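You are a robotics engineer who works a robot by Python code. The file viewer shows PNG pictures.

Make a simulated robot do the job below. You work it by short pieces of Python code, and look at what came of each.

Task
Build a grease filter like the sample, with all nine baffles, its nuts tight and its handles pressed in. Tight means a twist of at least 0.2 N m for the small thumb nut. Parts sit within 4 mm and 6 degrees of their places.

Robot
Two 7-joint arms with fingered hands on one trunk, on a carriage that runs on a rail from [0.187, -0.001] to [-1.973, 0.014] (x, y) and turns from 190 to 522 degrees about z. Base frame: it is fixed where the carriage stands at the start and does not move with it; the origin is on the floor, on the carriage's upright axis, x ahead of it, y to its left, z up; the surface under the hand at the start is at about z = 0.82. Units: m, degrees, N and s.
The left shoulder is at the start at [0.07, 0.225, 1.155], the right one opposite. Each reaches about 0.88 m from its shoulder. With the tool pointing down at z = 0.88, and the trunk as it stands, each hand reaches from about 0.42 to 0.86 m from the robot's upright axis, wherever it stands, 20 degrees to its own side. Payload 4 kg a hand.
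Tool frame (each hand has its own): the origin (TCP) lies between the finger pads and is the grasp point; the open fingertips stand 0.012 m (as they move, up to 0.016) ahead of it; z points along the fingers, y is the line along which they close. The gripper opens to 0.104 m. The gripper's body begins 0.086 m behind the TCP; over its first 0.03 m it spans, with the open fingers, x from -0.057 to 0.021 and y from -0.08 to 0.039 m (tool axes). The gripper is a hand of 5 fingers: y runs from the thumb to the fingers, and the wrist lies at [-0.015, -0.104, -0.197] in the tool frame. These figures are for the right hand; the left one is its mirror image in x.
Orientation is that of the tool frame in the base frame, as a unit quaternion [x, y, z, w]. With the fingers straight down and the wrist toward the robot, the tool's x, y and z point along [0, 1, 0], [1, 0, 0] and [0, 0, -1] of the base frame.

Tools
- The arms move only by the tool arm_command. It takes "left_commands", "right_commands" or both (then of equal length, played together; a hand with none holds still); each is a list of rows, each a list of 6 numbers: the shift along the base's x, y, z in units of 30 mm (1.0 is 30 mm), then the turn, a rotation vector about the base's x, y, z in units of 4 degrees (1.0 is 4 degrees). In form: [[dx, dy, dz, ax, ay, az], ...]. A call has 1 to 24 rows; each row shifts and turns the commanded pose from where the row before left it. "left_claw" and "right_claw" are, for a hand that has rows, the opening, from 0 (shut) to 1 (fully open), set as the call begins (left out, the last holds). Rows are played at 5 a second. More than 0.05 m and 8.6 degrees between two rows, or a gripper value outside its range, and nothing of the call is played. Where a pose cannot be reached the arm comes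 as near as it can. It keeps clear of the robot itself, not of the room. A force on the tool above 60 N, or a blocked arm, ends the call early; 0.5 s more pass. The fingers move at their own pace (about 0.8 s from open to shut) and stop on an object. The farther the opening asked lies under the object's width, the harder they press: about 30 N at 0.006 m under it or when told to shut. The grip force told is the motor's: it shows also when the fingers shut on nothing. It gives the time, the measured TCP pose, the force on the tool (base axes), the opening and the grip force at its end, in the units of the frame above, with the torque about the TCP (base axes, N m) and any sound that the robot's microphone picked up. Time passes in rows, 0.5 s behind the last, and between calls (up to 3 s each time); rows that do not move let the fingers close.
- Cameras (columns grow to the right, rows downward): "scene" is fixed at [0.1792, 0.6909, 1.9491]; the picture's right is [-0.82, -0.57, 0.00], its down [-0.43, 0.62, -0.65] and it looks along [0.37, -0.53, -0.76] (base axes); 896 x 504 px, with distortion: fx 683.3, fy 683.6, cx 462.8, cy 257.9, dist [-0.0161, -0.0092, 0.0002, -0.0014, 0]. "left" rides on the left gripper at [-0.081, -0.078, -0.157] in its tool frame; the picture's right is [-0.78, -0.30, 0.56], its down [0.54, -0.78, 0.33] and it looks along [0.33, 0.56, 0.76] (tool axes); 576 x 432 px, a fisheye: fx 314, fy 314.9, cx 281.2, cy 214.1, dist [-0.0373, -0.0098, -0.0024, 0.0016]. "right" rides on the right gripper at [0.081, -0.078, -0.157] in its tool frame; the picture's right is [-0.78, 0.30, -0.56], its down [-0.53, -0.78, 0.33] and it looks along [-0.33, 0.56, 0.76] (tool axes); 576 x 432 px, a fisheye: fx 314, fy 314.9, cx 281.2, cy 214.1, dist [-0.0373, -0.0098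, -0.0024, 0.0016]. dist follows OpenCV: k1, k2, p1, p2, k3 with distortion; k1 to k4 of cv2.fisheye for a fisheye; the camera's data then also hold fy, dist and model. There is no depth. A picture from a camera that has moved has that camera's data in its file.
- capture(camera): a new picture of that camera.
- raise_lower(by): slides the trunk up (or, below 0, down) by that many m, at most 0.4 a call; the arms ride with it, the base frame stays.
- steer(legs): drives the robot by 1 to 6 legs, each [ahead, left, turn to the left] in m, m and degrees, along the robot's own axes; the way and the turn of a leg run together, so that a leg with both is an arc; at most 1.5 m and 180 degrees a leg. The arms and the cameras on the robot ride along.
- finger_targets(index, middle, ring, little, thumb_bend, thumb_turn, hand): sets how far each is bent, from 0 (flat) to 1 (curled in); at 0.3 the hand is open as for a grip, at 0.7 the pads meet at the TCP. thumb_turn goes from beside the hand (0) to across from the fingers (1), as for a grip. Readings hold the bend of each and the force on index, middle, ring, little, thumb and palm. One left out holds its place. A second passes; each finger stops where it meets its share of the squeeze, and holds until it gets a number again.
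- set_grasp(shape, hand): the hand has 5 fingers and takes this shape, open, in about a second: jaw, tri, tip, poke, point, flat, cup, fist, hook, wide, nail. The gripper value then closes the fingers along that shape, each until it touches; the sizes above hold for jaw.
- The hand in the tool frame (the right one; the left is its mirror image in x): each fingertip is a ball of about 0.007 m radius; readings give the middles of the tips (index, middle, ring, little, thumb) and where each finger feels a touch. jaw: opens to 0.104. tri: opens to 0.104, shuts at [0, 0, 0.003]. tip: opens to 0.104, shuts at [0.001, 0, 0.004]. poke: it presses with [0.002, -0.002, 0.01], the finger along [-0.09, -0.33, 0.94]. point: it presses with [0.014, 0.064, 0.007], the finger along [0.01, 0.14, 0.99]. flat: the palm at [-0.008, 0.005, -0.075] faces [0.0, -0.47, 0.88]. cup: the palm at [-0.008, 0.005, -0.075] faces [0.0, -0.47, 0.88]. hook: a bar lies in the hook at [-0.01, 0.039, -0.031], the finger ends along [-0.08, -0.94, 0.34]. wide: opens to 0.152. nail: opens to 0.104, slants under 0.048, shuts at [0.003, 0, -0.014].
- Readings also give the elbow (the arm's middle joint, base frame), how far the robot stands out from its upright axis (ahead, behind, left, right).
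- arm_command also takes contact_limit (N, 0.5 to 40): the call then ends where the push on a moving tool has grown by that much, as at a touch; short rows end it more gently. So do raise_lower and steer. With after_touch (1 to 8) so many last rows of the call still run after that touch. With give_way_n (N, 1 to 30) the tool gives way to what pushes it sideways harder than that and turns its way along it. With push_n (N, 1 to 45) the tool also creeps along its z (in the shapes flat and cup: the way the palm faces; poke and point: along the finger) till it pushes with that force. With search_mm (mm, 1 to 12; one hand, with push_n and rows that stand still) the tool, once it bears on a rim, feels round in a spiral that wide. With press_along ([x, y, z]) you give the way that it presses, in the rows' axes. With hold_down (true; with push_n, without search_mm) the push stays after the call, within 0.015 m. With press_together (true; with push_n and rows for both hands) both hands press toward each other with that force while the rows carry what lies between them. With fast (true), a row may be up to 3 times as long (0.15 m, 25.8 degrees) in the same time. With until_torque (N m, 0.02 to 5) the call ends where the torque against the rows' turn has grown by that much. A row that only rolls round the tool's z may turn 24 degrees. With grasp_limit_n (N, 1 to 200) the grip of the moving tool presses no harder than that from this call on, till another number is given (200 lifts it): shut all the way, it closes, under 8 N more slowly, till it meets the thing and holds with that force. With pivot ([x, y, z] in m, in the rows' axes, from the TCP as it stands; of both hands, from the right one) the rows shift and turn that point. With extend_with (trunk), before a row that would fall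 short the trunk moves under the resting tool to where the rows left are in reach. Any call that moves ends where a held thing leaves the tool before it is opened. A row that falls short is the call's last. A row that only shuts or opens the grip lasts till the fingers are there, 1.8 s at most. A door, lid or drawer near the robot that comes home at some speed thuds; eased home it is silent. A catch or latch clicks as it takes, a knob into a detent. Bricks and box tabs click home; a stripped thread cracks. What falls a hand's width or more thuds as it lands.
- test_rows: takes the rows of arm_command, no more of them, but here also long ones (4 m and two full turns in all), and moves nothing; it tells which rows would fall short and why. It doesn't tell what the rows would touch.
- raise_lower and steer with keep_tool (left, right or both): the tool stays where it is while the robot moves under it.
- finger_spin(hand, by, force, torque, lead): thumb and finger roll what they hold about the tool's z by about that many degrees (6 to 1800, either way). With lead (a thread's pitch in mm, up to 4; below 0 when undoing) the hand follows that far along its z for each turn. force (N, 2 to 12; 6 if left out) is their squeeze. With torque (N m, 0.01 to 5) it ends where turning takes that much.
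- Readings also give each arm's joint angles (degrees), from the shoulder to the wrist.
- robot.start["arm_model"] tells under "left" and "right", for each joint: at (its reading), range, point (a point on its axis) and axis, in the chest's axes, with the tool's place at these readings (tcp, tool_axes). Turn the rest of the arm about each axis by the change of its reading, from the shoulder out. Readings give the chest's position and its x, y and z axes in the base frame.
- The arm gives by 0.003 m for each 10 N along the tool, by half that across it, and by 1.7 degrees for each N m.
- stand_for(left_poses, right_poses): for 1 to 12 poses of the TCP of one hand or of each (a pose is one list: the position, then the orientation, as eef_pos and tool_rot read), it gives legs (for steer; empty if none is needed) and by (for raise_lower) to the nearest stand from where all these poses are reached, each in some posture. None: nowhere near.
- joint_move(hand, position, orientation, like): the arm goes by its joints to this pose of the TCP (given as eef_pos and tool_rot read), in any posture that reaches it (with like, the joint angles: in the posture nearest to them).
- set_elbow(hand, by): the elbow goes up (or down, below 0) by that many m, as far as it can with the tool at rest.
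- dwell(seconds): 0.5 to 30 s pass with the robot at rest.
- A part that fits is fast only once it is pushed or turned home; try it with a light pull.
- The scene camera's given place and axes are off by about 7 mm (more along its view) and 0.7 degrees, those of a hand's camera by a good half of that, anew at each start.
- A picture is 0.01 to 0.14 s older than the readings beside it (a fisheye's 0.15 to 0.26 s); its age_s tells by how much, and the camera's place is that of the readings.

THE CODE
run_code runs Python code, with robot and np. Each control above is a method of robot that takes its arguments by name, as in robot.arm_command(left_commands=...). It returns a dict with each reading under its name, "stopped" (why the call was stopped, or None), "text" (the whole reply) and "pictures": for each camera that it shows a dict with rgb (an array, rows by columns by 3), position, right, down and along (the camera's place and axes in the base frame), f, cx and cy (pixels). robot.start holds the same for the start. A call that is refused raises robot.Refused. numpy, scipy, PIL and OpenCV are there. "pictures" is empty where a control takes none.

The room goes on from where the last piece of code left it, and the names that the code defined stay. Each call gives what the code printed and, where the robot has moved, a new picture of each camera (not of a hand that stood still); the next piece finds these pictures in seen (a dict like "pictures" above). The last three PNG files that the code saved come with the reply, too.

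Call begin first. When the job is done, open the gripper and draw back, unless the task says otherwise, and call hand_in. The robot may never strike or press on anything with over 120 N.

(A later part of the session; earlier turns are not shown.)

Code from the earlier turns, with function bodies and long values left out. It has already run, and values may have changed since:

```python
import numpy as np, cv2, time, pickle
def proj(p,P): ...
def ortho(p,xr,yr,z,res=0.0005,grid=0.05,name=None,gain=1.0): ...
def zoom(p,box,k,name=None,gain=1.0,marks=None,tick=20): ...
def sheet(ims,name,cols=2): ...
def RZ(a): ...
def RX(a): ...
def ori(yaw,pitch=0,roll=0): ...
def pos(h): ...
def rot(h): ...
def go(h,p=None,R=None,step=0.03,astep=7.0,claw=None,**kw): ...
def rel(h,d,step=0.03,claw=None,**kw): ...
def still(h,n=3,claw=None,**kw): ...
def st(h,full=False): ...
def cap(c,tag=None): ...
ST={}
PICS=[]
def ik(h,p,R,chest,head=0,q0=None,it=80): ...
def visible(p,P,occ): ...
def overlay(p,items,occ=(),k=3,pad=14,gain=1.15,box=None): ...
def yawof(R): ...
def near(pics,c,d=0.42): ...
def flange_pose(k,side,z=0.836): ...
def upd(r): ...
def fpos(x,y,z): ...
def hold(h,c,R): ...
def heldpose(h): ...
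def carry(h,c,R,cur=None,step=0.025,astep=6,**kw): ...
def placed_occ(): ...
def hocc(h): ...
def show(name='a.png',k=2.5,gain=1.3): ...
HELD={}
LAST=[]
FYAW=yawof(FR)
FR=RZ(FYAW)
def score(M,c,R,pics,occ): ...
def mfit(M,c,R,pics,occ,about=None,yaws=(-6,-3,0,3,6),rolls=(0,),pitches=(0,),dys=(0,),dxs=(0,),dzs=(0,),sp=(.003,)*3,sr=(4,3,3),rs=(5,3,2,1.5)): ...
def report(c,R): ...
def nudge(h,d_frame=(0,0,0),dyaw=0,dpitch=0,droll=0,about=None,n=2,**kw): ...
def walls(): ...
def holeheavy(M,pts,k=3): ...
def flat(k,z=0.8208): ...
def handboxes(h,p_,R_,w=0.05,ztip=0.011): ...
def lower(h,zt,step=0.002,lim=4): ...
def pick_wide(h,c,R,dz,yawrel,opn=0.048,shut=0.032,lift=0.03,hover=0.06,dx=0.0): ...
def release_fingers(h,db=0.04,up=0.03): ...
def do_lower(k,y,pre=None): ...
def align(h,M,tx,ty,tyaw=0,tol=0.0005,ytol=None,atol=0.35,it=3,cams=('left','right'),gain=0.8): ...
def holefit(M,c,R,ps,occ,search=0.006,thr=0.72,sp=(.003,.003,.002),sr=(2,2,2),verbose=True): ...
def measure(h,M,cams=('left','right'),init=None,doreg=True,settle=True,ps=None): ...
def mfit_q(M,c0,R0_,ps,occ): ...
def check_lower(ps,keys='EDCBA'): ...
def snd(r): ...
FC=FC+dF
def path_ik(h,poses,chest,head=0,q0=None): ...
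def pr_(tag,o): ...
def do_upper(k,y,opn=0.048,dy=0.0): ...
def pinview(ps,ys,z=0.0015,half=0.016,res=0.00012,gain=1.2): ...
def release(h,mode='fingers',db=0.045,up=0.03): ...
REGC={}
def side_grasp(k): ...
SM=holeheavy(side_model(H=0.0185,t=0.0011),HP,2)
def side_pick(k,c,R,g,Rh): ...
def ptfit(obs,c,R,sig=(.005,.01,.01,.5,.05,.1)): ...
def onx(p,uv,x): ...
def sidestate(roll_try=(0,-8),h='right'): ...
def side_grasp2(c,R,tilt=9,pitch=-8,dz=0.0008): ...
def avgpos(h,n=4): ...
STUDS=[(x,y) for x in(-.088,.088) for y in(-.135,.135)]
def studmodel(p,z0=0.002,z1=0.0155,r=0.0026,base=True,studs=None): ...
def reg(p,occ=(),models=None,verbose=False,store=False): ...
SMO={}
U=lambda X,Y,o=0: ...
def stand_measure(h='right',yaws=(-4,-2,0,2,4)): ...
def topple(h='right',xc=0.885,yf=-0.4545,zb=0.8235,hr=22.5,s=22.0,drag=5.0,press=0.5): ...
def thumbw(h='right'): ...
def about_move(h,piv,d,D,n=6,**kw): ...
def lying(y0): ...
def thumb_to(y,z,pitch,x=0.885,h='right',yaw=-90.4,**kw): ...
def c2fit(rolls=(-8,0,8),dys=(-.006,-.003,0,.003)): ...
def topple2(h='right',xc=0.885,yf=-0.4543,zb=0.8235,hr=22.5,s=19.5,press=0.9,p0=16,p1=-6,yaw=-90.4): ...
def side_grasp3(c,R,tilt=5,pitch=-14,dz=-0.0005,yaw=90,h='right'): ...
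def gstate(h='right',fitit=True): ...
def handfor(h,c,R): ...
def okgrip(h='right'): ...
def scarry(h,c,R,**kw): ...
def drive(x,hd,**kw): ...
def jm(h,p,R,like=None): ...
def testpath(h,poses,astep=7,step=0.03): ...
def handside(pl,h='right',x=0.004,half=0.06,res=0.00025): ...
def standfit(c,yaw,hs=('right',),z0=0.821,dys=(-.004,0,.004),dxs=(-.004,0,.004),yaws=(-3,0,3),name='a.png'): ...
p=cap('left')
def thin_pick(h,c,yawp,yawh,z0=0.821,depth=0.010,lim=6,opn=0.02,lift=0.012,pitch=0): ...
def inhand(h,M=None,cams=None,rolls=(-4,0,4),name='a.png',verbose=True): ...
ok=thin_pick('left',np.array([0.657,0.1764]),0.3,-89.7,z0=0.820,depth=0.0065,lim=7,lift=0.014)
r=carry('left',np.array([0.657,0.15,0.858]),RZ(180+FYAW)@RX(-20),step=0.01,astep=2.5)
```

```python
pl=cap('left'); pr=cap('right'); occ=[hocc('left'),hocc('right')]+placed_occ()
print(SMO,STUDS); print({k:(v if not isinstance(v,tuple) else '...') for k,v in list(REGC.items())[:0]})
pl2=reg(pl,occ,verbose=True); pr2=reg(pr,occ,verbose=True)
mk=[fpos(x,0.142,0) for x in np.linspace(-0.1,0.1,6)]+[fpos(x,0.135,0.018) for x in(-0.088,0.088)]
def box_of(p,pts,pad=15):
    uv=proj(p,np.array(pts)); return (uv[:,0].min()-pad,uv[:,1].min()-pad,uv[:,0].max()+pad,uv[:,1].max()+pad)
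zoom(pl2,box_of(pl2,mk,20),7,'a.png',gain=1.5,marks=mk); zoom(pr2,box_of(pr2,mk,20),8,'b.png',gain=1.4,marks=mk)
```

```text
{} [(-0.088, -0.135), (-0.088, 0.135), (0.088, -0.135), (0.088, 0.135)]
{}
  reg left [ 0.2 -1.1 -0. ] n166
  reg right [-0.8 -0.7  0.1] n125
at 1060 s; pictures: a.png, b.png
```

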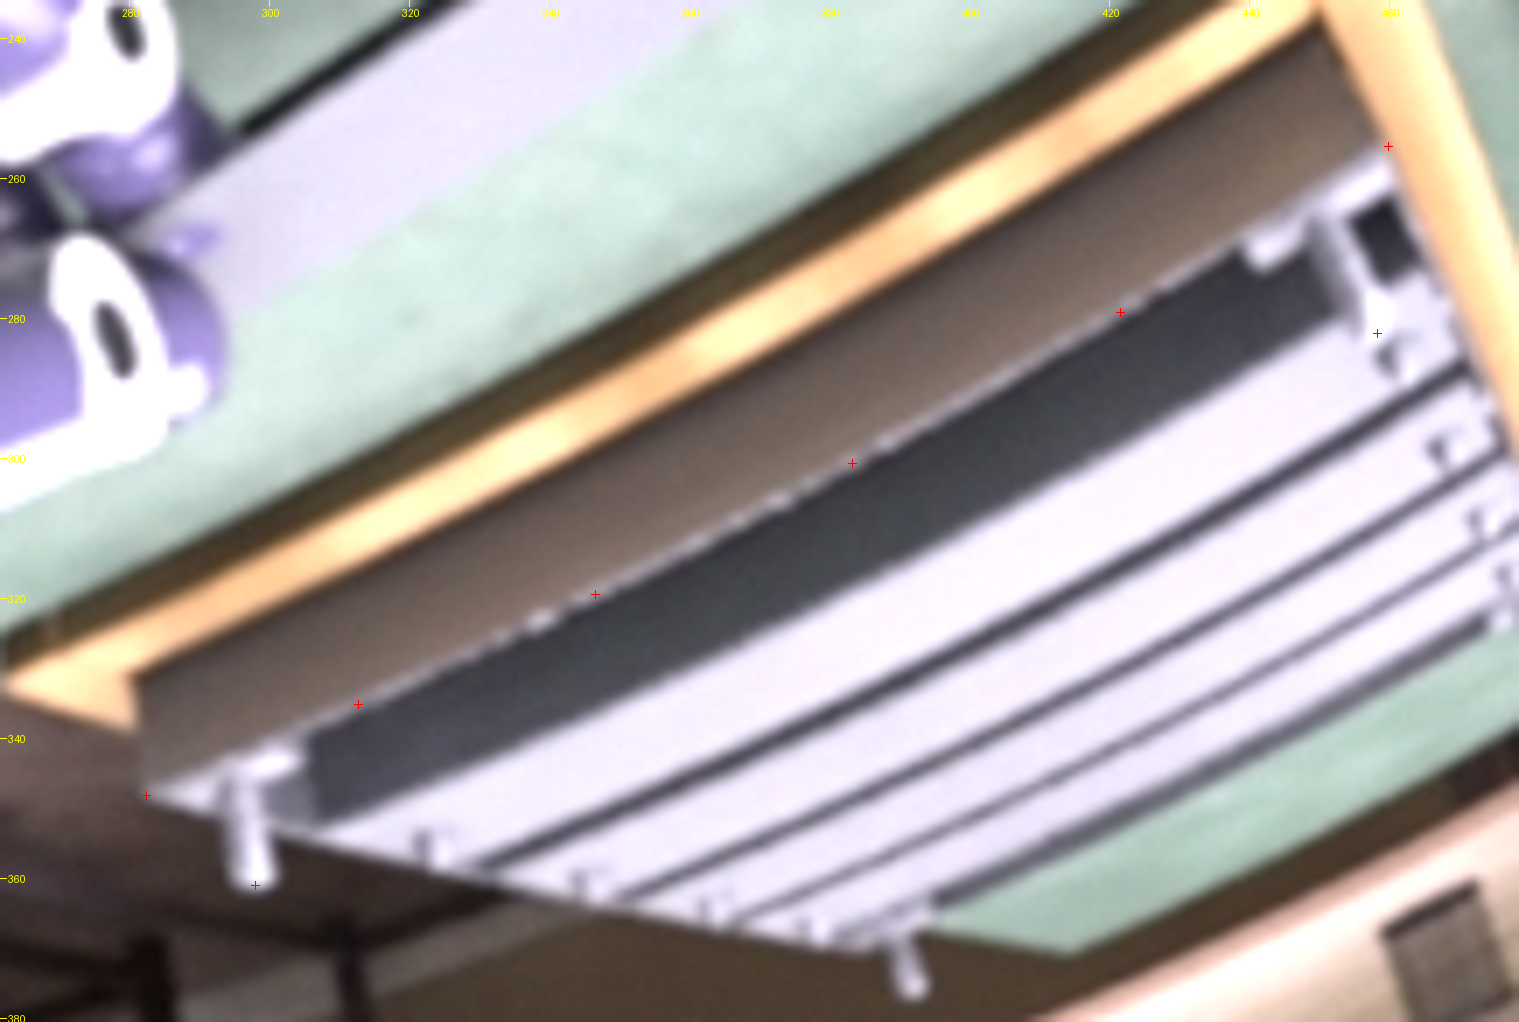

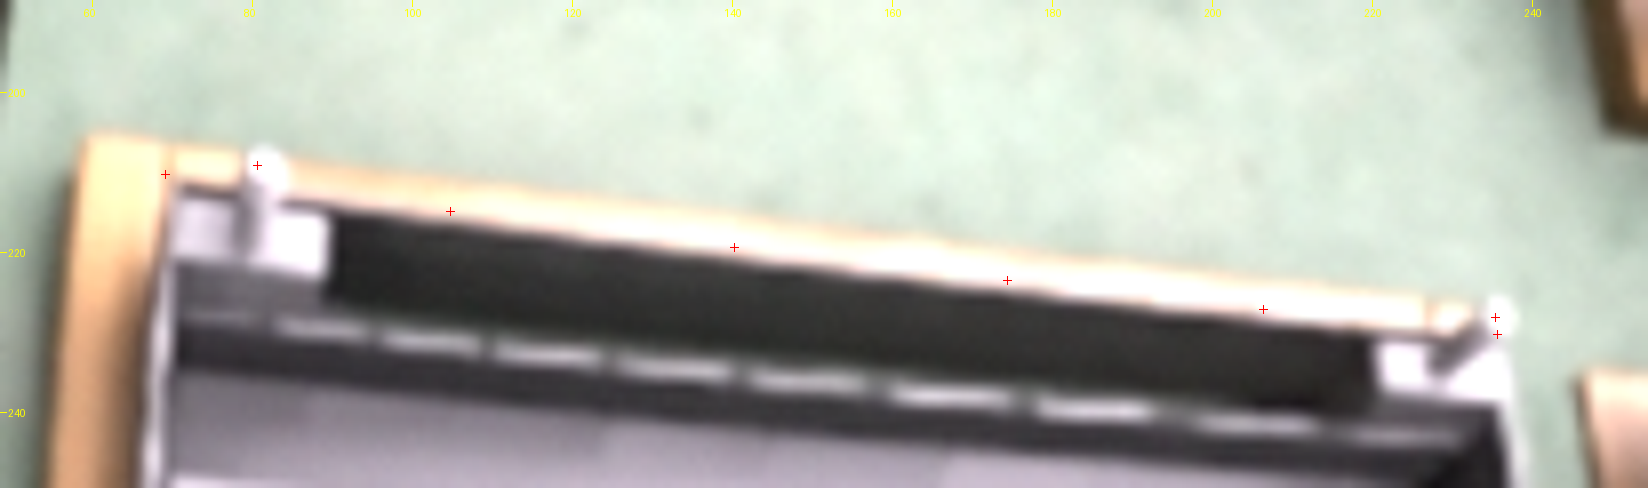

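```python
r=go('left',[0.66,0.17,0.858],ori(90,-35),step=0.01,astep=3.5); assert not r['stopped']
r=go('left',[0.66,0.17,0.856],ori(90,-2),step=0.01,astep=3); st('left',True); assert not r['stopped']
inhand('left')
r=rel('left',[0,0,0.8435-pos('left')[2]],step=0.002,contact_limit=3); st('left')
still('left',5,claw=0.012/0.104); st('left'); assert max(ST['left_finger forces'])<0.6
rel('left',[0,0,0.025],step=0.006); still('left',1)
c,R=heldpose('left'); a,b=standfit(c,yawof(R),hs=('left','right'),z0=0.820,dxs=(-.002,.002),dys=(-.002,0,.002),yaws=(-1,1),name='b.png')
```

```text
left pos [0.6607 0.1693 0.8563] ypr [89.9 -1.8  0.3] F [-0.2, 0.0, -0.5] T [0.01, 0.01, -0.01] w 0.0 gf 7.2 ff [4.1, 3.5, 0.0, 0.0, 7.5, 0.1]
   j [82.4, 24.0, -96.8, 86.5, 67.8, -111.2, 151.7] elbow [0.4875, 0.3428, 1.1148] chest [0.1021, -0.0021, 1.1604] 
   tips [[-0.0091, 0.0049, 0.0034], [0.0086, 0.006, 0.004], [0.0257, -0.0038, -0.0662], [0.0372, -0.0061, -0.0703], [-0.0013, -0.006, 0.0026]] [0.7, 0.7, 1.0, 1.0, 0.7, 1.0]
  fit c [0.6622 0.1703 0.8508] ypr [179.02   3.97 -86.04] n 358 inl 0.72 sd [0.15 0.79 1.02] [1.21 0.64 0.48]
   in hand: origin [-1.5  1.2  5.5] plate dir (to flange) [-0.074 -0.038  0.997] long [0.997 0.017 0.075] ff [4.1, 3.5, 0.0, 0.0, 7.5, 0.1]
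left pos [0.6599 0.1697 0.8435] ypr [89.9 -1.8  0.3] F [1.2, 0.5, 1.4] T [0.0, 0.03, 0.0] w 0.0 gf 7.0 ff [3.7, 3.8, 0.0, 0.1, 7.9, 0.0]
left pos [0.6605 0.1691 0.8434] ypr [89.9 -1.8  0.3] F [0.2, 0.1, -0.4] T [0.01, 0.02, 0.03] w 0.0116 gf 0.2 ff [0.0, 0.1, 0.0, 0.0, 0.0, 0.0]
  fit c [0.6614 0.169  0.839 ] ypr [ 1.7979e+02 -3.0000e-02 -9.0380e+01] n 641 inl 0.75 sd [0.15 0.26 0.35] [0.47 0.29 0.21]
at 1071 s; pictures: scene, left, a.png
```

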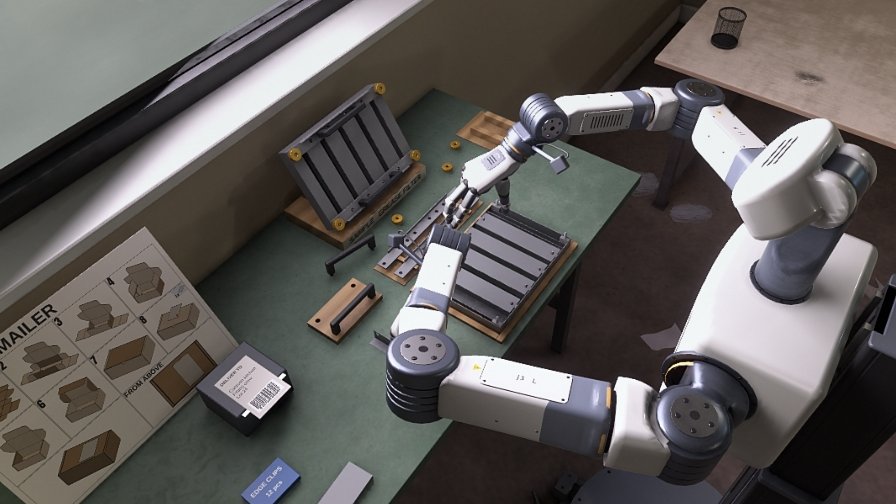

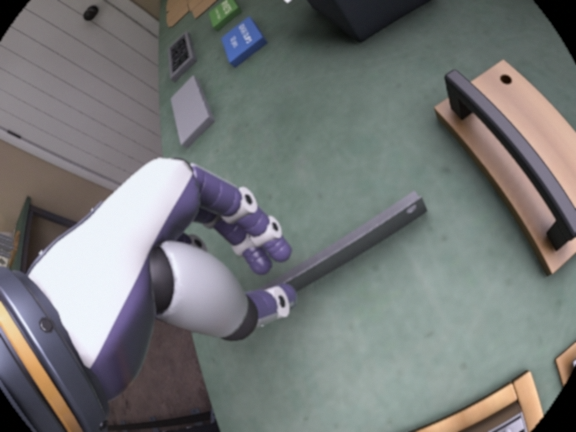

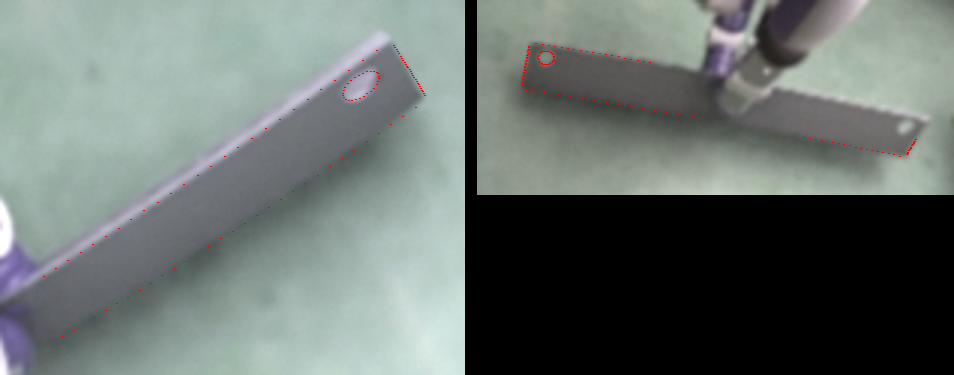

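```python
Rh=ori(89.8,-1); g=np.array([0.661,0.1692,0.8464])
r=go('left',g,Rh,step=0.004,contact_limit=3); st('left'); assert not r['stopped']
d=g-pos('left'); print(np.round(d*1e3,1))
still('left',8,claw=0,grasp_limit_n=7); st('left'); print(ST.get('left_touch'))
hold('left',np.array([0.6614,0.169,0.8393]),RZ(179.8)@RX(-90)); print(HELD['left'][0])
r=rel('left',[0,0,0.012],step=0.003); assert not r['stopped']
r=go('left',[0.66,0.17,0.860],ori(90,-35),step=0.01,astep=3); assert not r['stopped']
r=go('left',[0.657,0.13,0.862],ori(90,-68),step=0.01,astep=3); st('left',True); assert not r['stopped']
inhand('left',rolls=(-3,0,3)); print(ST.get('left_touch'))
```

```text
left pos [0.6637 0.1713 0.8472] ypr [89.9 -0.9 -0.2] F [0.5, 0.9, 0.2] T [0.0, 0.05, 0.01] w 0.0116 gf 0.1 ff [0.0, 0.0, 0.1, 0.1, 0.0, 0.0]
[-2.7 -2.1 -0.8]
left pos [0.6635 0.1713 0.8471] ypr [89.9 -0.9 -0.2] F [0.1, 0.1, 0.8] T [0.03, 0.02, 0.03] w 0.0 gf 6.6 ff [2.5, 3.3, 0.1, 0.0, 5.7, 0.1]
[[-0.0088, 0.0007, 0.0029], [0.0087, 0.0006, 0.0044], None, None, [-0.0003, -0.0016, 0.0029]]
[ 0.00212678 -0.00217921  0.00782738]
left pos [0.6554 0.1306 0.8622] ypr [ 89.6 -68.   -0.4] F [-0.3, 0.4, -0.4] T [0.03, 0.03, -0.05] w 0.0 gf 7.0 ff [3.1, 3.2, 0.0, 0.1, 5.6, 0.0]
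   j [71.6, 50.1, -85.3, 92.1, 103.3, -61.3, 123.9] elbow [0.3936, 0.4713, 1.0892] chest [0.1014, -0.0018, 1.1592] 
   tips [[-0.0096, 0.0058, 0.0032], [0.0095, 0.0064, 0.0044], [0.0246, -0.0035, -0.0662], [0.037, -0.0051, -0.0708], [0.0004, -0.0072, 0.0034]] [0.7, 0.7, 1.0, 1.0, 0.7, 1.0]
  fit c [0.6559 0.1237 0.8603] ypr [-179.52    0.62  -23.61] n 583 inl 0.78 sd [0.17 0.27 0.31] [0.88 0.23 0.2 ]
   in hand: origin [-0.5 -0.8  7.1] plate dir (to flange) [-0.011  0.028  1.   ] long [1.    0.004 0.011] ff [3.1, 3.2, 0.0, 0.1, 5.6, 0.0]
[[-0.0089, 0.0002, 0.0029], [0.0089, 0.0006, 0.004], None, None, [0.0006, -0.0016, 0.0024]]
at 1081 s; pictures: scene, left, a.png
```

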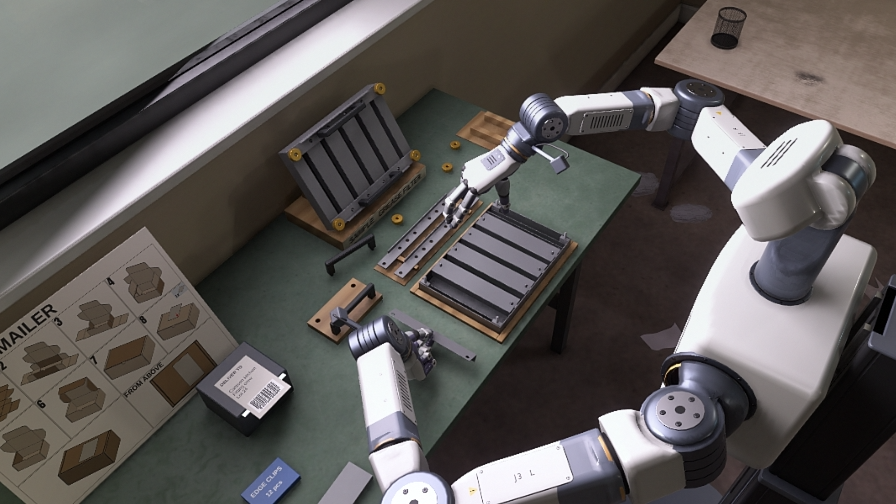

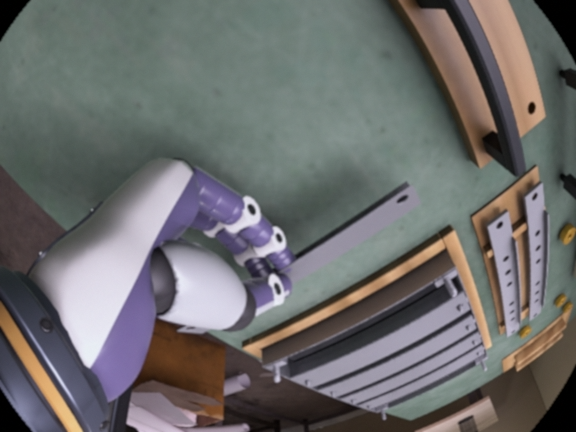

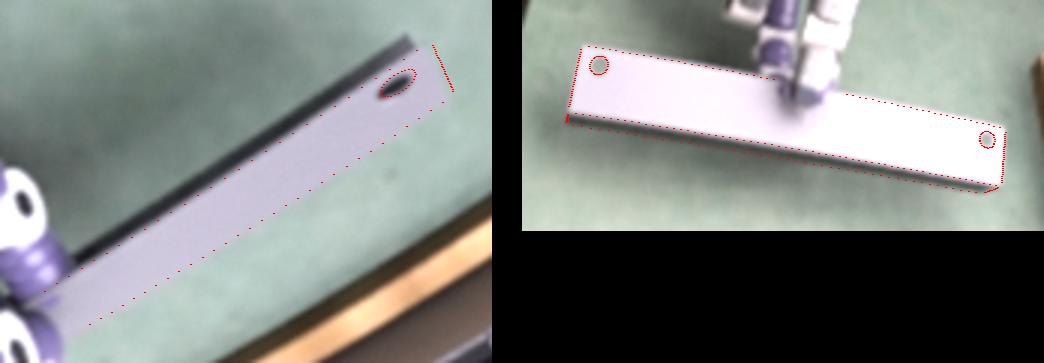

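```python
def fakecam(h,P,Rh):
    p=dict([q for q in PICS if q['cam']==h][-1]); D=Rh@p['tR'].T
    q={k:p[k] for k in p if k not in('lin',)}
    q['position']=D@(p['position']-p['tp'])+P
    for k in('right','down','along'): q[k]=D@p[k]
    return q
def obs_search(h,pts,cands,zmin=0.90,avoid=(),top=5,margin=0.012):
    out=[]; ch=np.array(ST['chest position']); hd=ST['robot x, y, heading'][2]; q0=np.array(ST[h+'_joint angles']); sx=1 if h=='right' else -1
    body=np.array([[0,-0.06,0.01],[0.009*sx,0.06,0.012],[-0.01*sx,0.074,0.0],[0.081*sx,-0.078,-0.157],[-0.05*sx,0.04,-0.04],[0,-0.08,-0.1]])
    allp=np.array([np.array(x)+d for x in pts for d in ([0,0,0],[margin,0,0],[-margin,0,0],[0,margin,0],[0,-margin,0])])
    for P,o in cands:
        P=np.array(P); Rh=ori(*o); B=body@Rh.T+P
        if B[:,2].min()<zmin: continue
        if any(np.linalg.norm(B-a,axis=1).min()<d for a,d in avoid): continue
        q=fakecam(h,P,Rh)
        if not visible(q,allp,[]).all(): continue
        s=min(np.linalg.svd(np.stack([(proj(q,np.array(x)+np.eye(3)[k]*1e-3)-proj(q,np.array(x))) for k in(0,1)]))[1][-1] for x in pts)
        out.append((s,P,o,q['position']))
    out.sort(key=lambda t:-t[0]); res=[]
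    for s,P,o,cp in out[:40]:
        k=ik(h,P,ori(*o),ch,hd,q0)
        if k[1]<0.001 and k[2]>12: res.append((s,P,o)); print('%.2f px/mm'%s,np.round(P,3),o,'cam',np.round(cp,3),'m',int(k[2]))
        if len(res)>=top: break
    return res
import itertools
pts=[fpos(x,0.135,0.018) for x in(-0.088,0.088)]
cands=[((x,y,z),(yw,pt,rl)) for x in(0.68,0.72,0.76) for y in(-0.15,-0.11,-0.07) for z in(0.93,0.96) for yw in(0,20,40,60) for pt in(0,20) for rl in(0,-20,-35)]
res=obs_search('right',pts,cands,avoid=[(fpos(0,0.135,0.04),0.09)])
```

```text
1.06 px/mm [ 0.68 -0.07  0.93] (0, 0, -20) cam [0.602 0.06  1.049] m 26
1.03 px/mm [ 0.68 -0.07  0.93] (0, 0, 0) cam [0.602 0.011 1.086] m 35
1.01 px/mm [ 0.68 -0.07  0.96] (0, 0, -20) cam [0.602 0.06  1.079] m 27
1.00 px/mm [ 0.72 -0.07  0.96] (20, 0, 0) cam [ 0.619 -0.02   1.116] m 46
0.99 px/mm [ 0.72 -0.07  0.96] (0, 0, 0) cam [0.642 0.011 1.116] m 37
at 1081 s; pictures: none, as the robot has not moved
```

```python
go('right',[0.705,-0.075,0.95],ori(10)); still('right',2)
pr=cap('right'); occ=[hocc('left'),hocc('right')]+placed_occ()
pr0=reg(pr,occ,verbose=True,store=True)
RS=lambda th,yaw=180: FR@RZ(yaw)@RX(-th)
def okp(h): f=ST[h+'_finger forces']; return f[4]>2 and f[0]+f[1]>2
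r=carry('left',fpos(0,0.20,0.052),RS(23),step=0.01,astep=2); assert not r['stopped']
r=carry('left',fpos(0,0.135,0.050),RS(23),step=0.008,astep=2); assert not r['stopped']
r=carry('left',fpos(0,0.134,0.029),RS(23),step=0.004,astep=2,contact_limit=3); st('left'); assert not r['stopped']
c,R=measure('left',SM); show('a.png',k=3.5)
```

```text
reg right [-0.8 -0.2 -0.2] n96
left pos [0.6564 0.0265 0.8821] ypr [ 90.2 -68.8   1.1] F [-0.3, -1.1, -0.6] T [0.02, 0.0, 0.01] w 0.0 gf 7.0 ff [3.1, 3.2, 0.0, 0.1, 5.5, 0.0]
  reg left [ 1.5 -0.6 -0.5] n155
  reg right [-0.8 -0.2 -0.2] cached
  holes [('l', -0.088, 0.94), ('r', 0.088, 0.98), ('r', -0.088, 0.97)] res 0.39
  fit c [0.6567 0.0193 0.8794] ypr [ 1.7981e+02  5.0000e-02 -2.2620e+01] n 511 inl 0.81 sd [0.13 0.09 0.33] [0.76 0.26 0.07]
  in frame (mm) x 0.9 y 135.5 z 29.2 yaw,pitch,roll [-1.7978e+02  5.0000e-02 -2.2620e+01]
at 1089 s; pictures: scene, right, left, a.png
```

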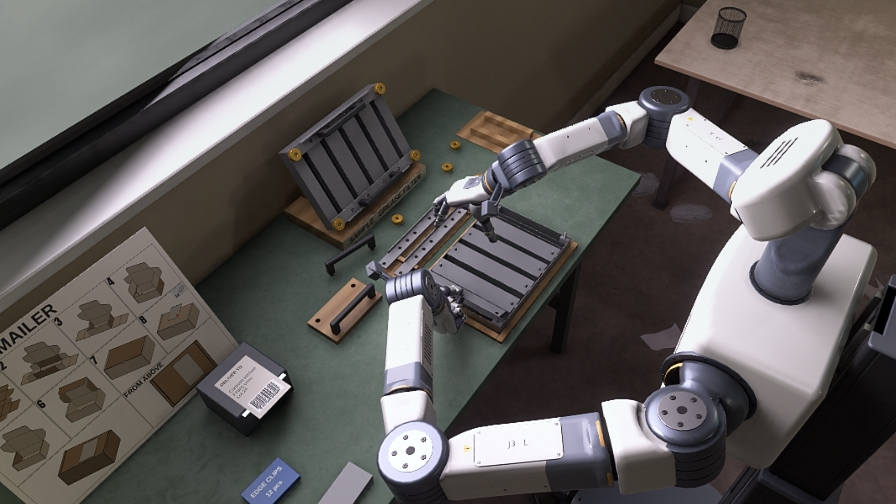

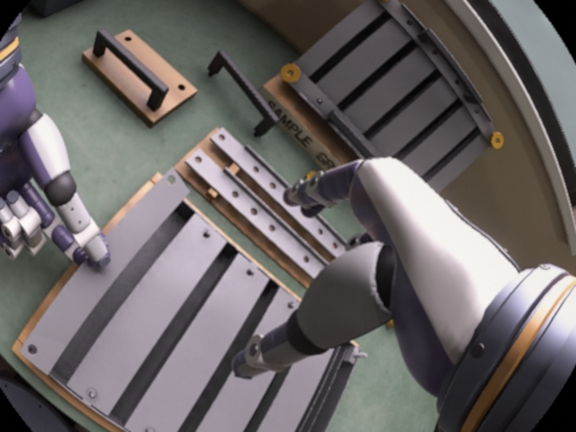

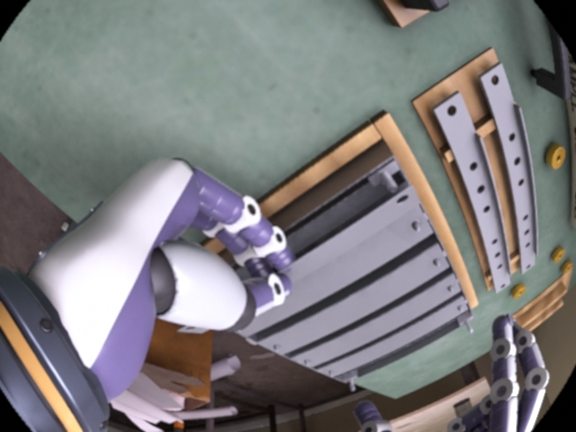

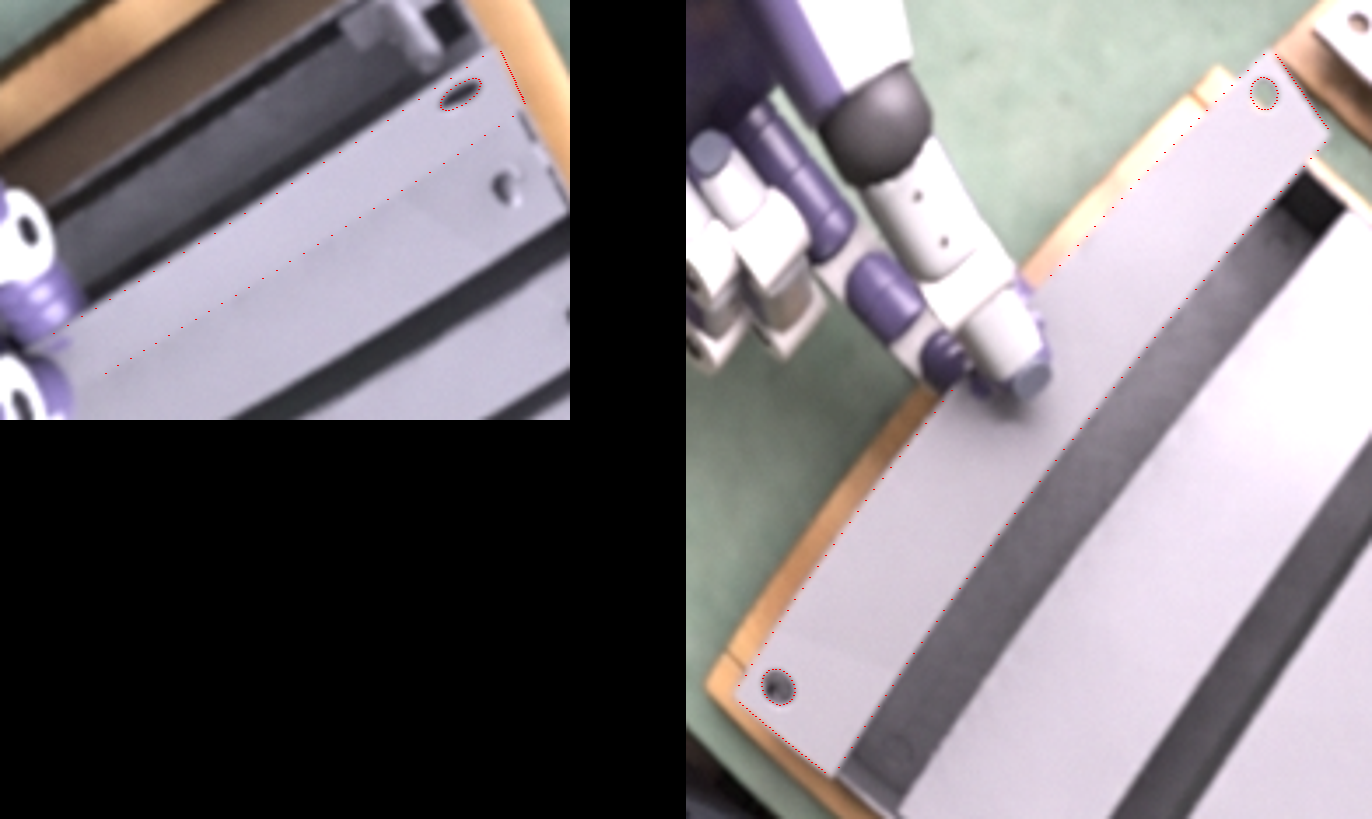

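```python
r=nudge('left',(-0.0008,-0.0009,-0.002),dyaw=-0.15,n=3); assert not r['stopped']
r=rel('left',[0,0,-0.005],step=0.0015,contact_limit=3); st('left'); assert not r['stopped']
c,R=measure('left',SM); show('a.png',k=3.5)
sheet(pinview(LAST[0],[0.135],z=0.018,half=0.014,res=0.0001),'b.png',4)
```

```text
left pos [0.6562 0.0242 0.8736] ypr [ 90.  -68.7   1.3] F [0.2, 0.0, -0.8] T [0.03, -0.01, 0.0] w 0.0 gf 7.0 ff [2.8, 2.7, 0.1, 0.1, 4.9, 0.0]
  reg left [-0.1 -0.7 -1. ] n154
  reg right [-0.8 -0.2 -0.2] cached
  holes [('l', -0.088, 0.92), ('r', 0.088, 0.98)] res 0.06
  fit c [0.6549 0.017  0.8713] ypr [ 1.793e+02 -6.000e-02 -2.505e+01] n 511 inl 0.81 sd [0.13 0.1  0.29] [0.51 0.23 0.08]
  in frame (mm) x -0.9 y 133.2 z 21.0 yaw,pitch,roll [ 1.797e+02 -6.000e-02 -2.505e+01]
at 1092 s; pictures: scene, left, a.png, b.png
```

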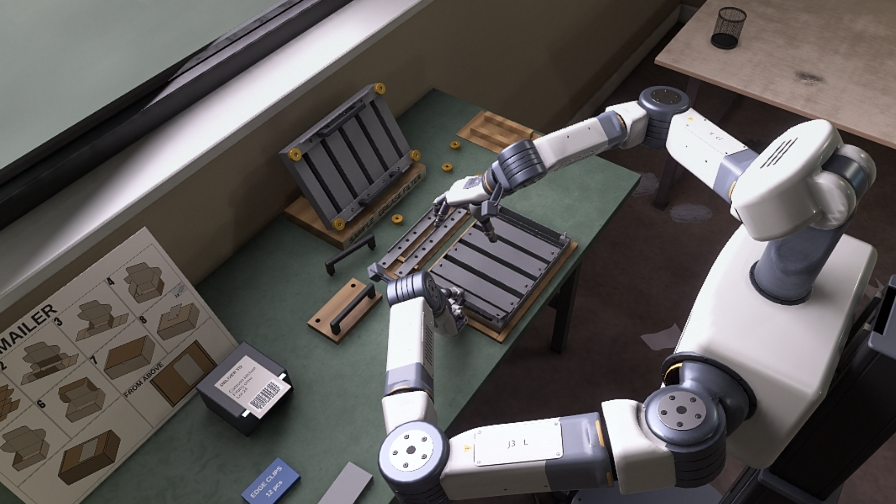

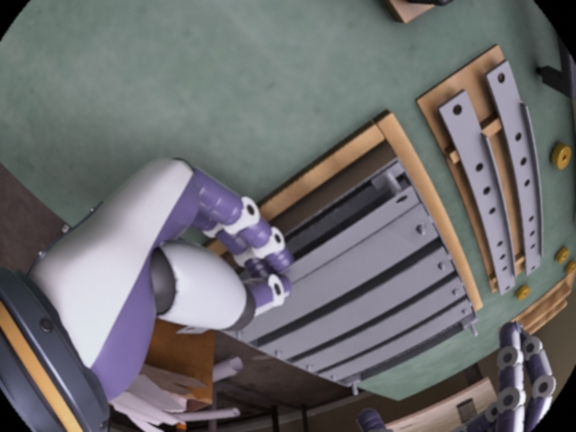

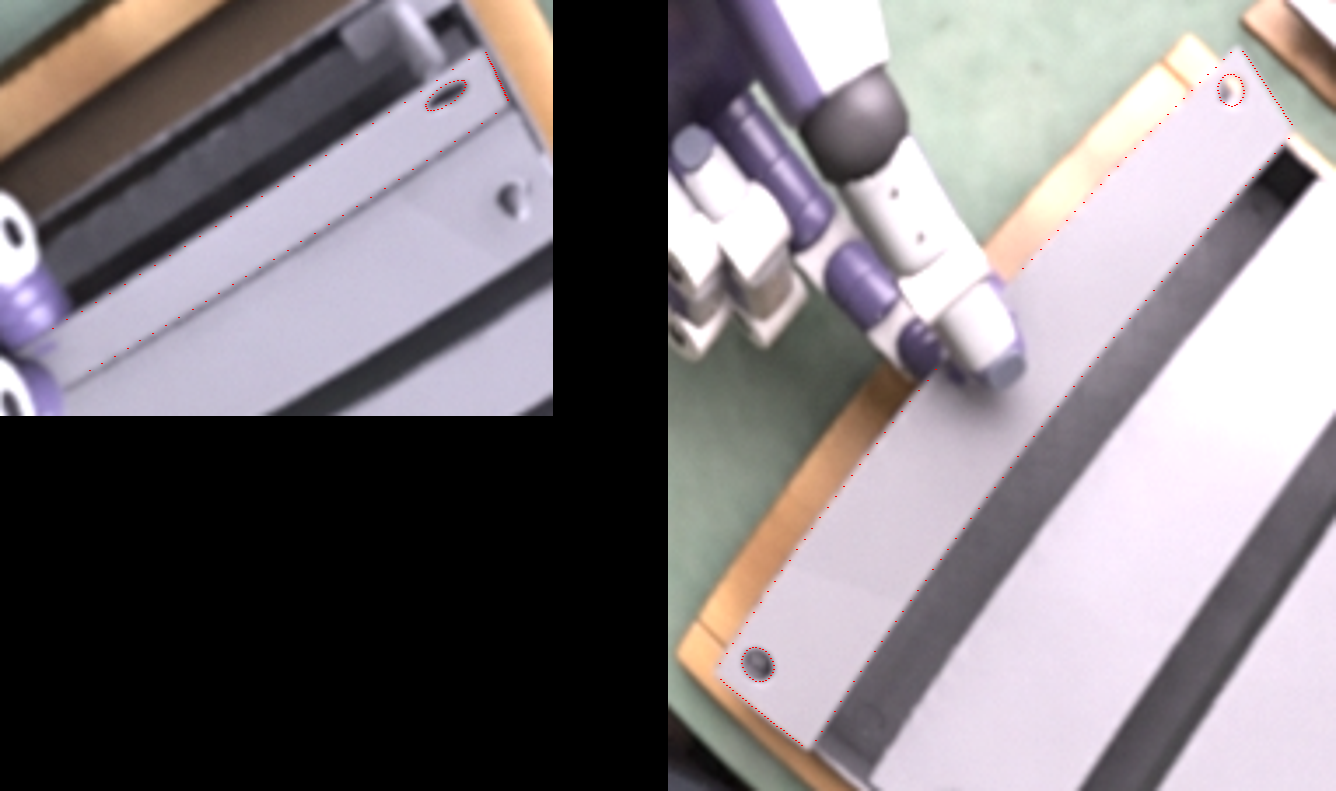

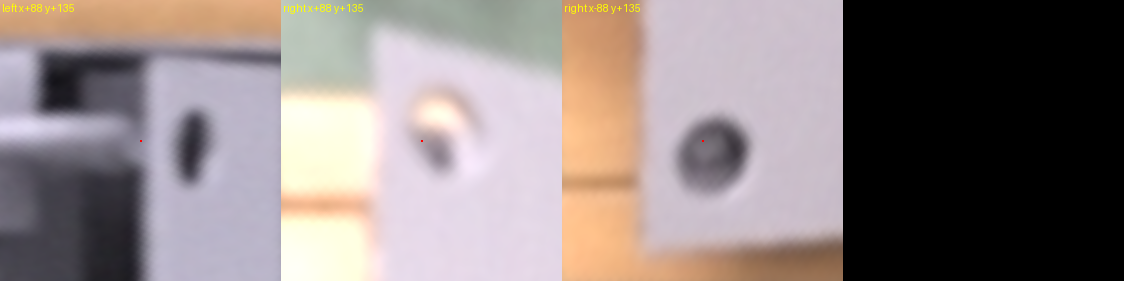

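```python
print(np.round(HELD['left'][0]*1e3,1),ST.get('left_touch'))
r=nudge('left',(0.0006,0.0014,-0.001),dyaw=0.2,n=3); st('left'); assert not r['stopped']
c,R=measure('left',SM,settle=False); print(np.round(HELD['left'][0]*1e3,1))
sheet(pinview(LAST[0],[0.135],z=0.018,half=0.014,res=0.0001),'b.png',4)
```

```text
[ 1.2 -0.5  7.8] [[-0.0083, 0.0001, 0.0037], [0.009, 0.0003, 0.0043], None, None, [-0.0001, -0.0012, 0.0024]]
left pos [0.6548 0.0264 0.872 ] ypr [ 89.9 -68.7   1. ] F [0.0, 0.0, -0.8] T [0.03, 0.02, 0.01] w 0.0 gf 6.7 ff [2.9, 3.2, 0.1, 0.0, 5.2, 0.1]
  reg left [-0.2  0.3 -0.7] n146
  reg right [-0.8 -0.2 -0.2] cached
  holes [('r', 0.088, 0.94)] res 0.02
  fit c [0.6554 0.0184 0.871 ] ypr [177.77  -0.38 -24.03] n 512 inl 0.75 sd [0.14 0.1  0.32] [0.54 0.26 0.08]
  in frame (mm) x -0.4 y 134.7 z 20.7 yaw,pitch,roll [178.17  -0.38 -24.03]
[-0.8 -1.9  7.8]
at 1093 s; pictures: scene, b.png
```

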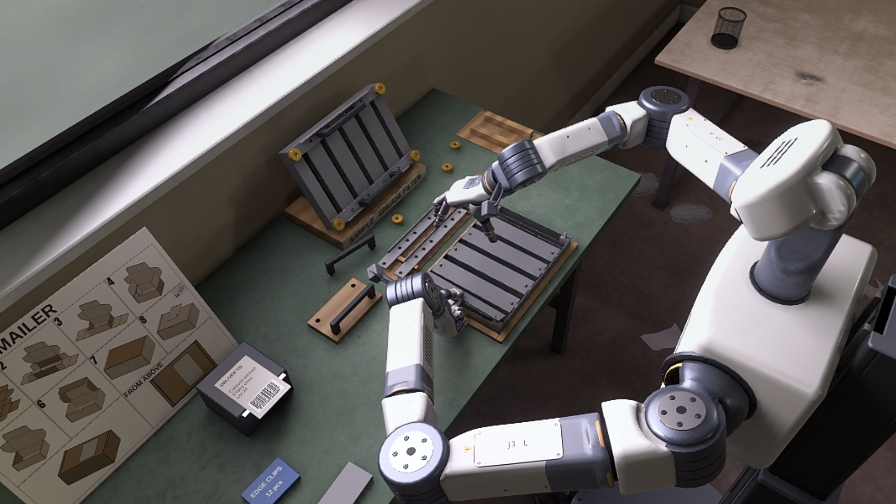

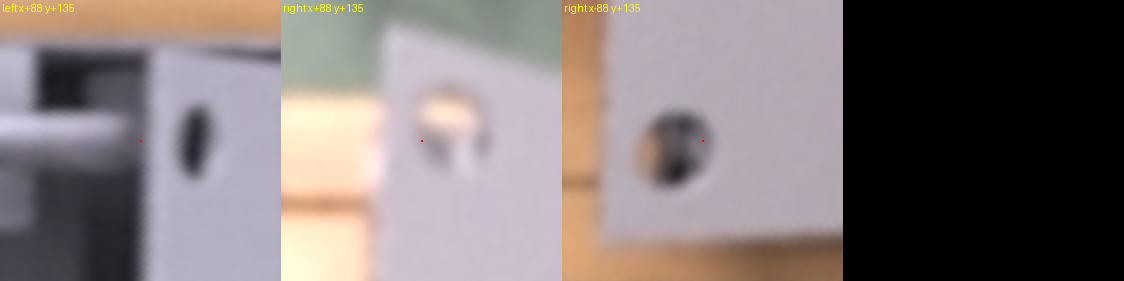

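```python
ps0=LAST[0]
r=rel('left',[0,0,0.002],step=0.001); st('left'); assert not r['stopped']
c,R=measure('left',SM,settle=False); print(np.round(HELD['left'][0]*1e3,1),np.round(HELD['left'][1][:,0],3),ST.get('left_touch'))
sheet(pinview(LAST[0],[0.135],z=0.018,half=0.014,res=0.0001),'b.png',4)
sheet([zoom(p,(240,160,430,300),5,gain=1.4) for p in (ps0[0],LAST[0][0])],'a.png',2)
```

```text
left pos [0.6555 0.0264 0.8744] ypr [ 89.9 -68.7   1. ] F [-0.6, -0.2, -0.6] T [0.0, -0.03, 0.0] w 0.0 gf 6.6 ff [2.9, 3.1, 0.1, 0.0, 5.2, 0.0]
  reg left [ 0.6  0.4 -0.4] n162
  reg right [-0.8 -0.2 -0.2] cached
  holes [('l', -0.088, 0.93), ('r', 0.088, 0.92)] res 0.05
  fit c [0.6552 0.0193 0.8713] ypr [177.85  -0.29 -23.93] n 510 inl 0.80 sd [0.12 0.1  0.28] [0.51 0.23 0.08]
  in frame (mm) x -0.6 y 135.6 z 21.0 yaw,pitch,roll [178.25  -0.29 -23.93]
[0.1 0.4 7.7] [ 1.     0.008 -0.017] [[-0.009, 0.0004, 0.0046], [0.0087, -0.0002, 0.0041], None, None, [0.0004, -0.0007, 0.002]]
at 1093 s; pictures: scene, b.png, a.png
```

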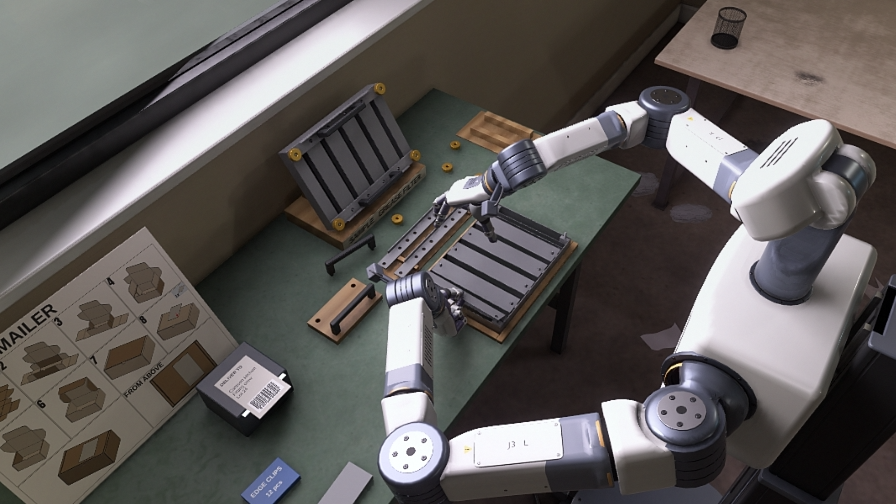

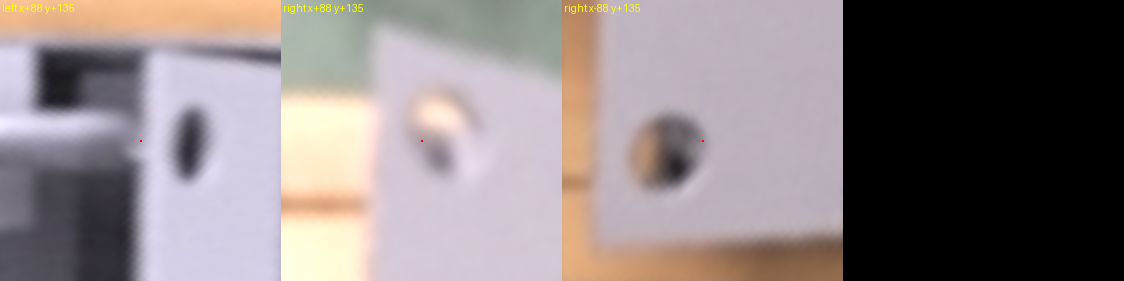

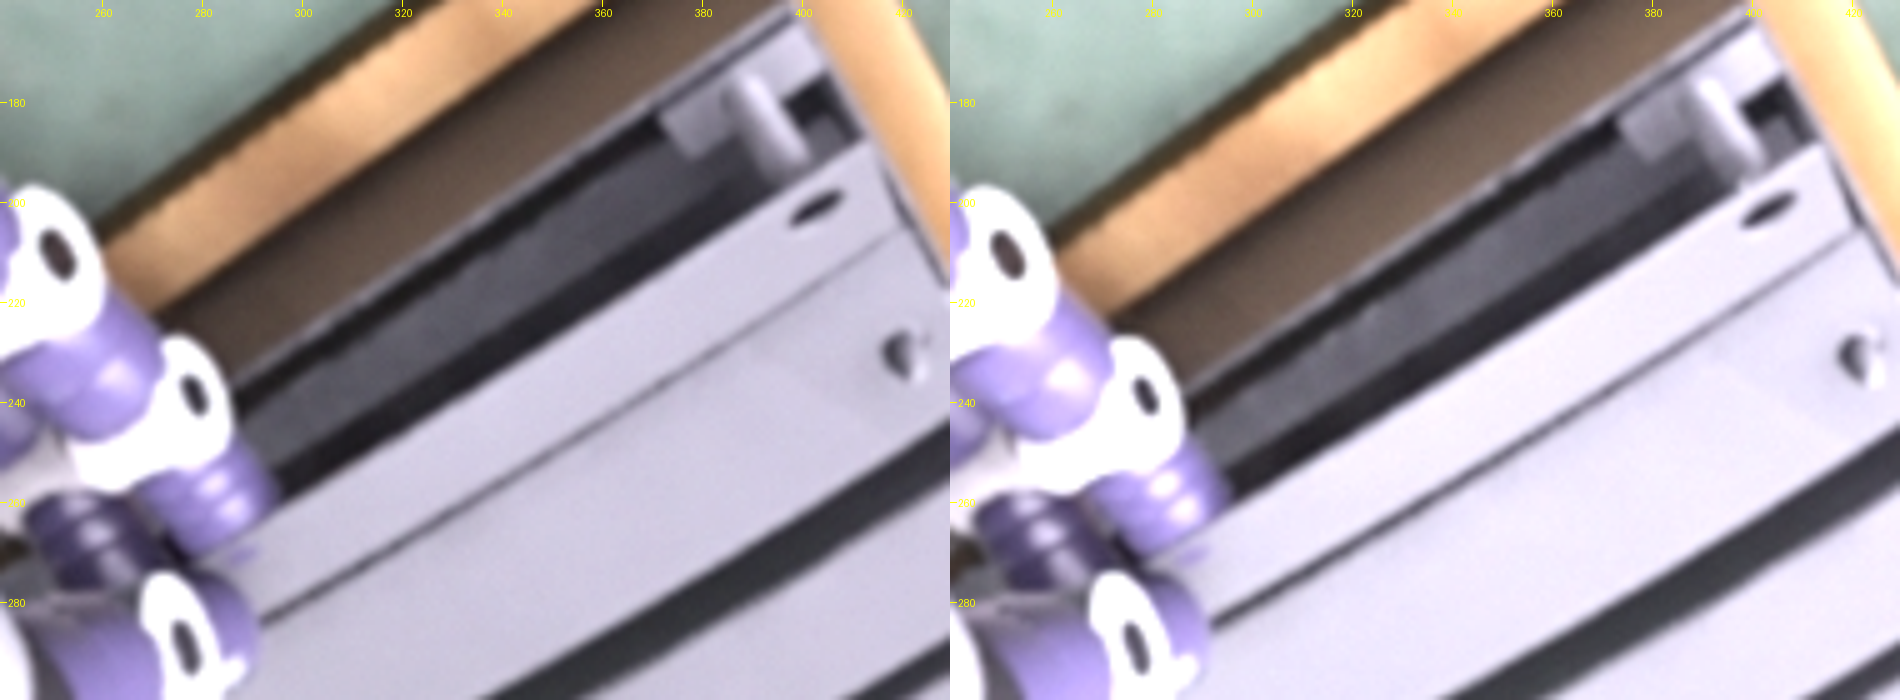

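```python
def sp_err(h,ty,tyaw,**kw):
    c,R=measure(h,SM,settle=False,**kw); d=RZ(FYAW).T@(c-FC); ax=RZ(FYAW+tyaw).T@R[:,0]
    return np.array([0-d[0],ty-d[1],d[2]]),np.degrees(np.arctan2(ax[1],ax[0]))
e,ya=np.array([0.0006,-0.0008,0.021]),-1.75
good=False
for i in range(4):
    r=nudge('left',(e[0]*.8,e[1]*.8,0.0225-e[2]),dyaw=-ya*.9,n=3); assert not r['stopped']
    e,ya=sp_err('left',0.1347,180); print(np.round(e*1e3,1),round(ya,2),np.round(HELD['left'][0]*1e3,1),ST['left_finger forces'])
    if abs(e[0])<0.0008 and abs(e[1])+abs(np.radians(ya))*0.088<0.0009: good=True; break
if good:
    r=rel('left',[0,0,0.0145-e[2]],step=0.0015,contact_limit=2.5); st('left'); print(ST.get('left_touch'))
    e,ya=sp_err('left',0.1347,180)
sheet(pinview(LAST[0],[0.135],z=0.018,half=0.014,res=0.0001),'b.png',4); show('a.png',k=3.5)
```

```text
reg left [ 2.  -0.8 -0.3] n155
  reg right [-0.8 -0.2 -0.2] cached
  holes [('l', -0.088, 0.93), ('r', 0.088, 0.96)] res 0.22
  fit c [0.6534 0.0209 0.8704] ypr [179.59   4.12 -22.66] n 467 inl 0.38 sd [0.13 0.17 0.43] [0.87 0.29 0.15]
  in frame (mm) x -2.4 y 137.2 z 20.2 yaw,pitch,roll [179.99   4.12 -22.66]
[ 2.4 -2.5 20.2] -0.01 [2.9 4.  6.2] [2.8, 3.2, 0.0, 0.1, 5.3, 0.0]
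  reg left [ 0.5 -0.9 -0.1] n159
  reg right [-0.8 -0.2 -0.2] cached
  holes [('l', -0.088, 0.93), ('r', -0.088, 0.91)] res 0.52
  fit c [0.6578 0.0166 0.8742] ypr [179.3    1.28 -24.05] n 501 inl 0.67 sd [0.13 0.11 0.48] [0.84 0.34 0.09]
  in frame (mm) x 2.0 y 132.9 z 24.0 yaw,pitch,roll [179.7    1.28 -24.05]
[-2.   1.8 24. ] -0.3 [1.1 1.5 7.8] [2.8, 2.9, 0.0, 0.0, 5.0, 0.0]
  reg left [ 1.1  0.  -0.5] n158
  reg right [-0.8 -0.2 -0.2] cached
  holes [('l', -0.088, 0.93), ('r', 0.088, 0.98)] res 0.13
  fit c [0.656  0.0179 0.8749] ypr [-179.94   -0.37  -26.04] n 510 inl 0.77 sd [0.13 0.09 0.32] [0.65 0.25 0.07]
  in frame (mm) x 0.2 y 134.1 z 24.7 yaw,pitch,roll [-179.53   -0.37  -26.04]
[-0.2  0.6 24.7] 0.47 [ 0.4 -0.1  8.6] [3.0, 2.9, 0.0, 0.0, 5.3, 0.0]
  reg left [-0.1 -0.6 -0.5] n154
  reg right [-0.8 -0.2 -0.2] cached
  holes [('l', -0.088, 0.94), ('r', 0.088, 0.98)] res 0.03
  fit c [0.6562 0.018  0.8732] ypr [179.56  -0.45 -25.97] n 510 inl 0.77 sd [0.13 0.1  0.29] [0.51 0.23 0.08]
  in frame (mm) x 0.4 y 134.3 z 22.9 yaw,pitch,roll [179.96  -0.45 -25.97]
[-0.4  0.4 22.9] -0.04 [ 0.5 -0.6  8.7] [3.0, 2.9, 0.0, 0.1, 5.2, 0.0]
left pos [0.6571 0.0263 0.8657] ypr [ 91.6 -68.6   1.1] F [-0.4, 0.9, 0.9] T [0.0, 0.05, 0.0] w 0.0 gf 7.5 ff [2.9, 4.6, 0.1, 0.0, 5.8, 0.0]
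[[-0.0088, -0.0003, 0.0047], [0.008, 0.0039, 0.0043], None, None, [0.0002, -0.0012, 0.0033]]
  reg left [ 1.3  0.1 -0.7] n122
  reg right [-0.8 -0.2 -0.2] cached
  fit c [0.6561 0.0183 0.8652] ypr [179.95   0.18 -25.17] n 402 inl 0.82 sd [0.16 0.11 0.35] [0.55 0.31 0.09]
  in frame (mm) x 0.3 y 134.6 z 15.0 yaw,pitch,roll [-179.65    0.18  -25.17]
at 1099 s; pictures: scene, left, b.png, a.png
```

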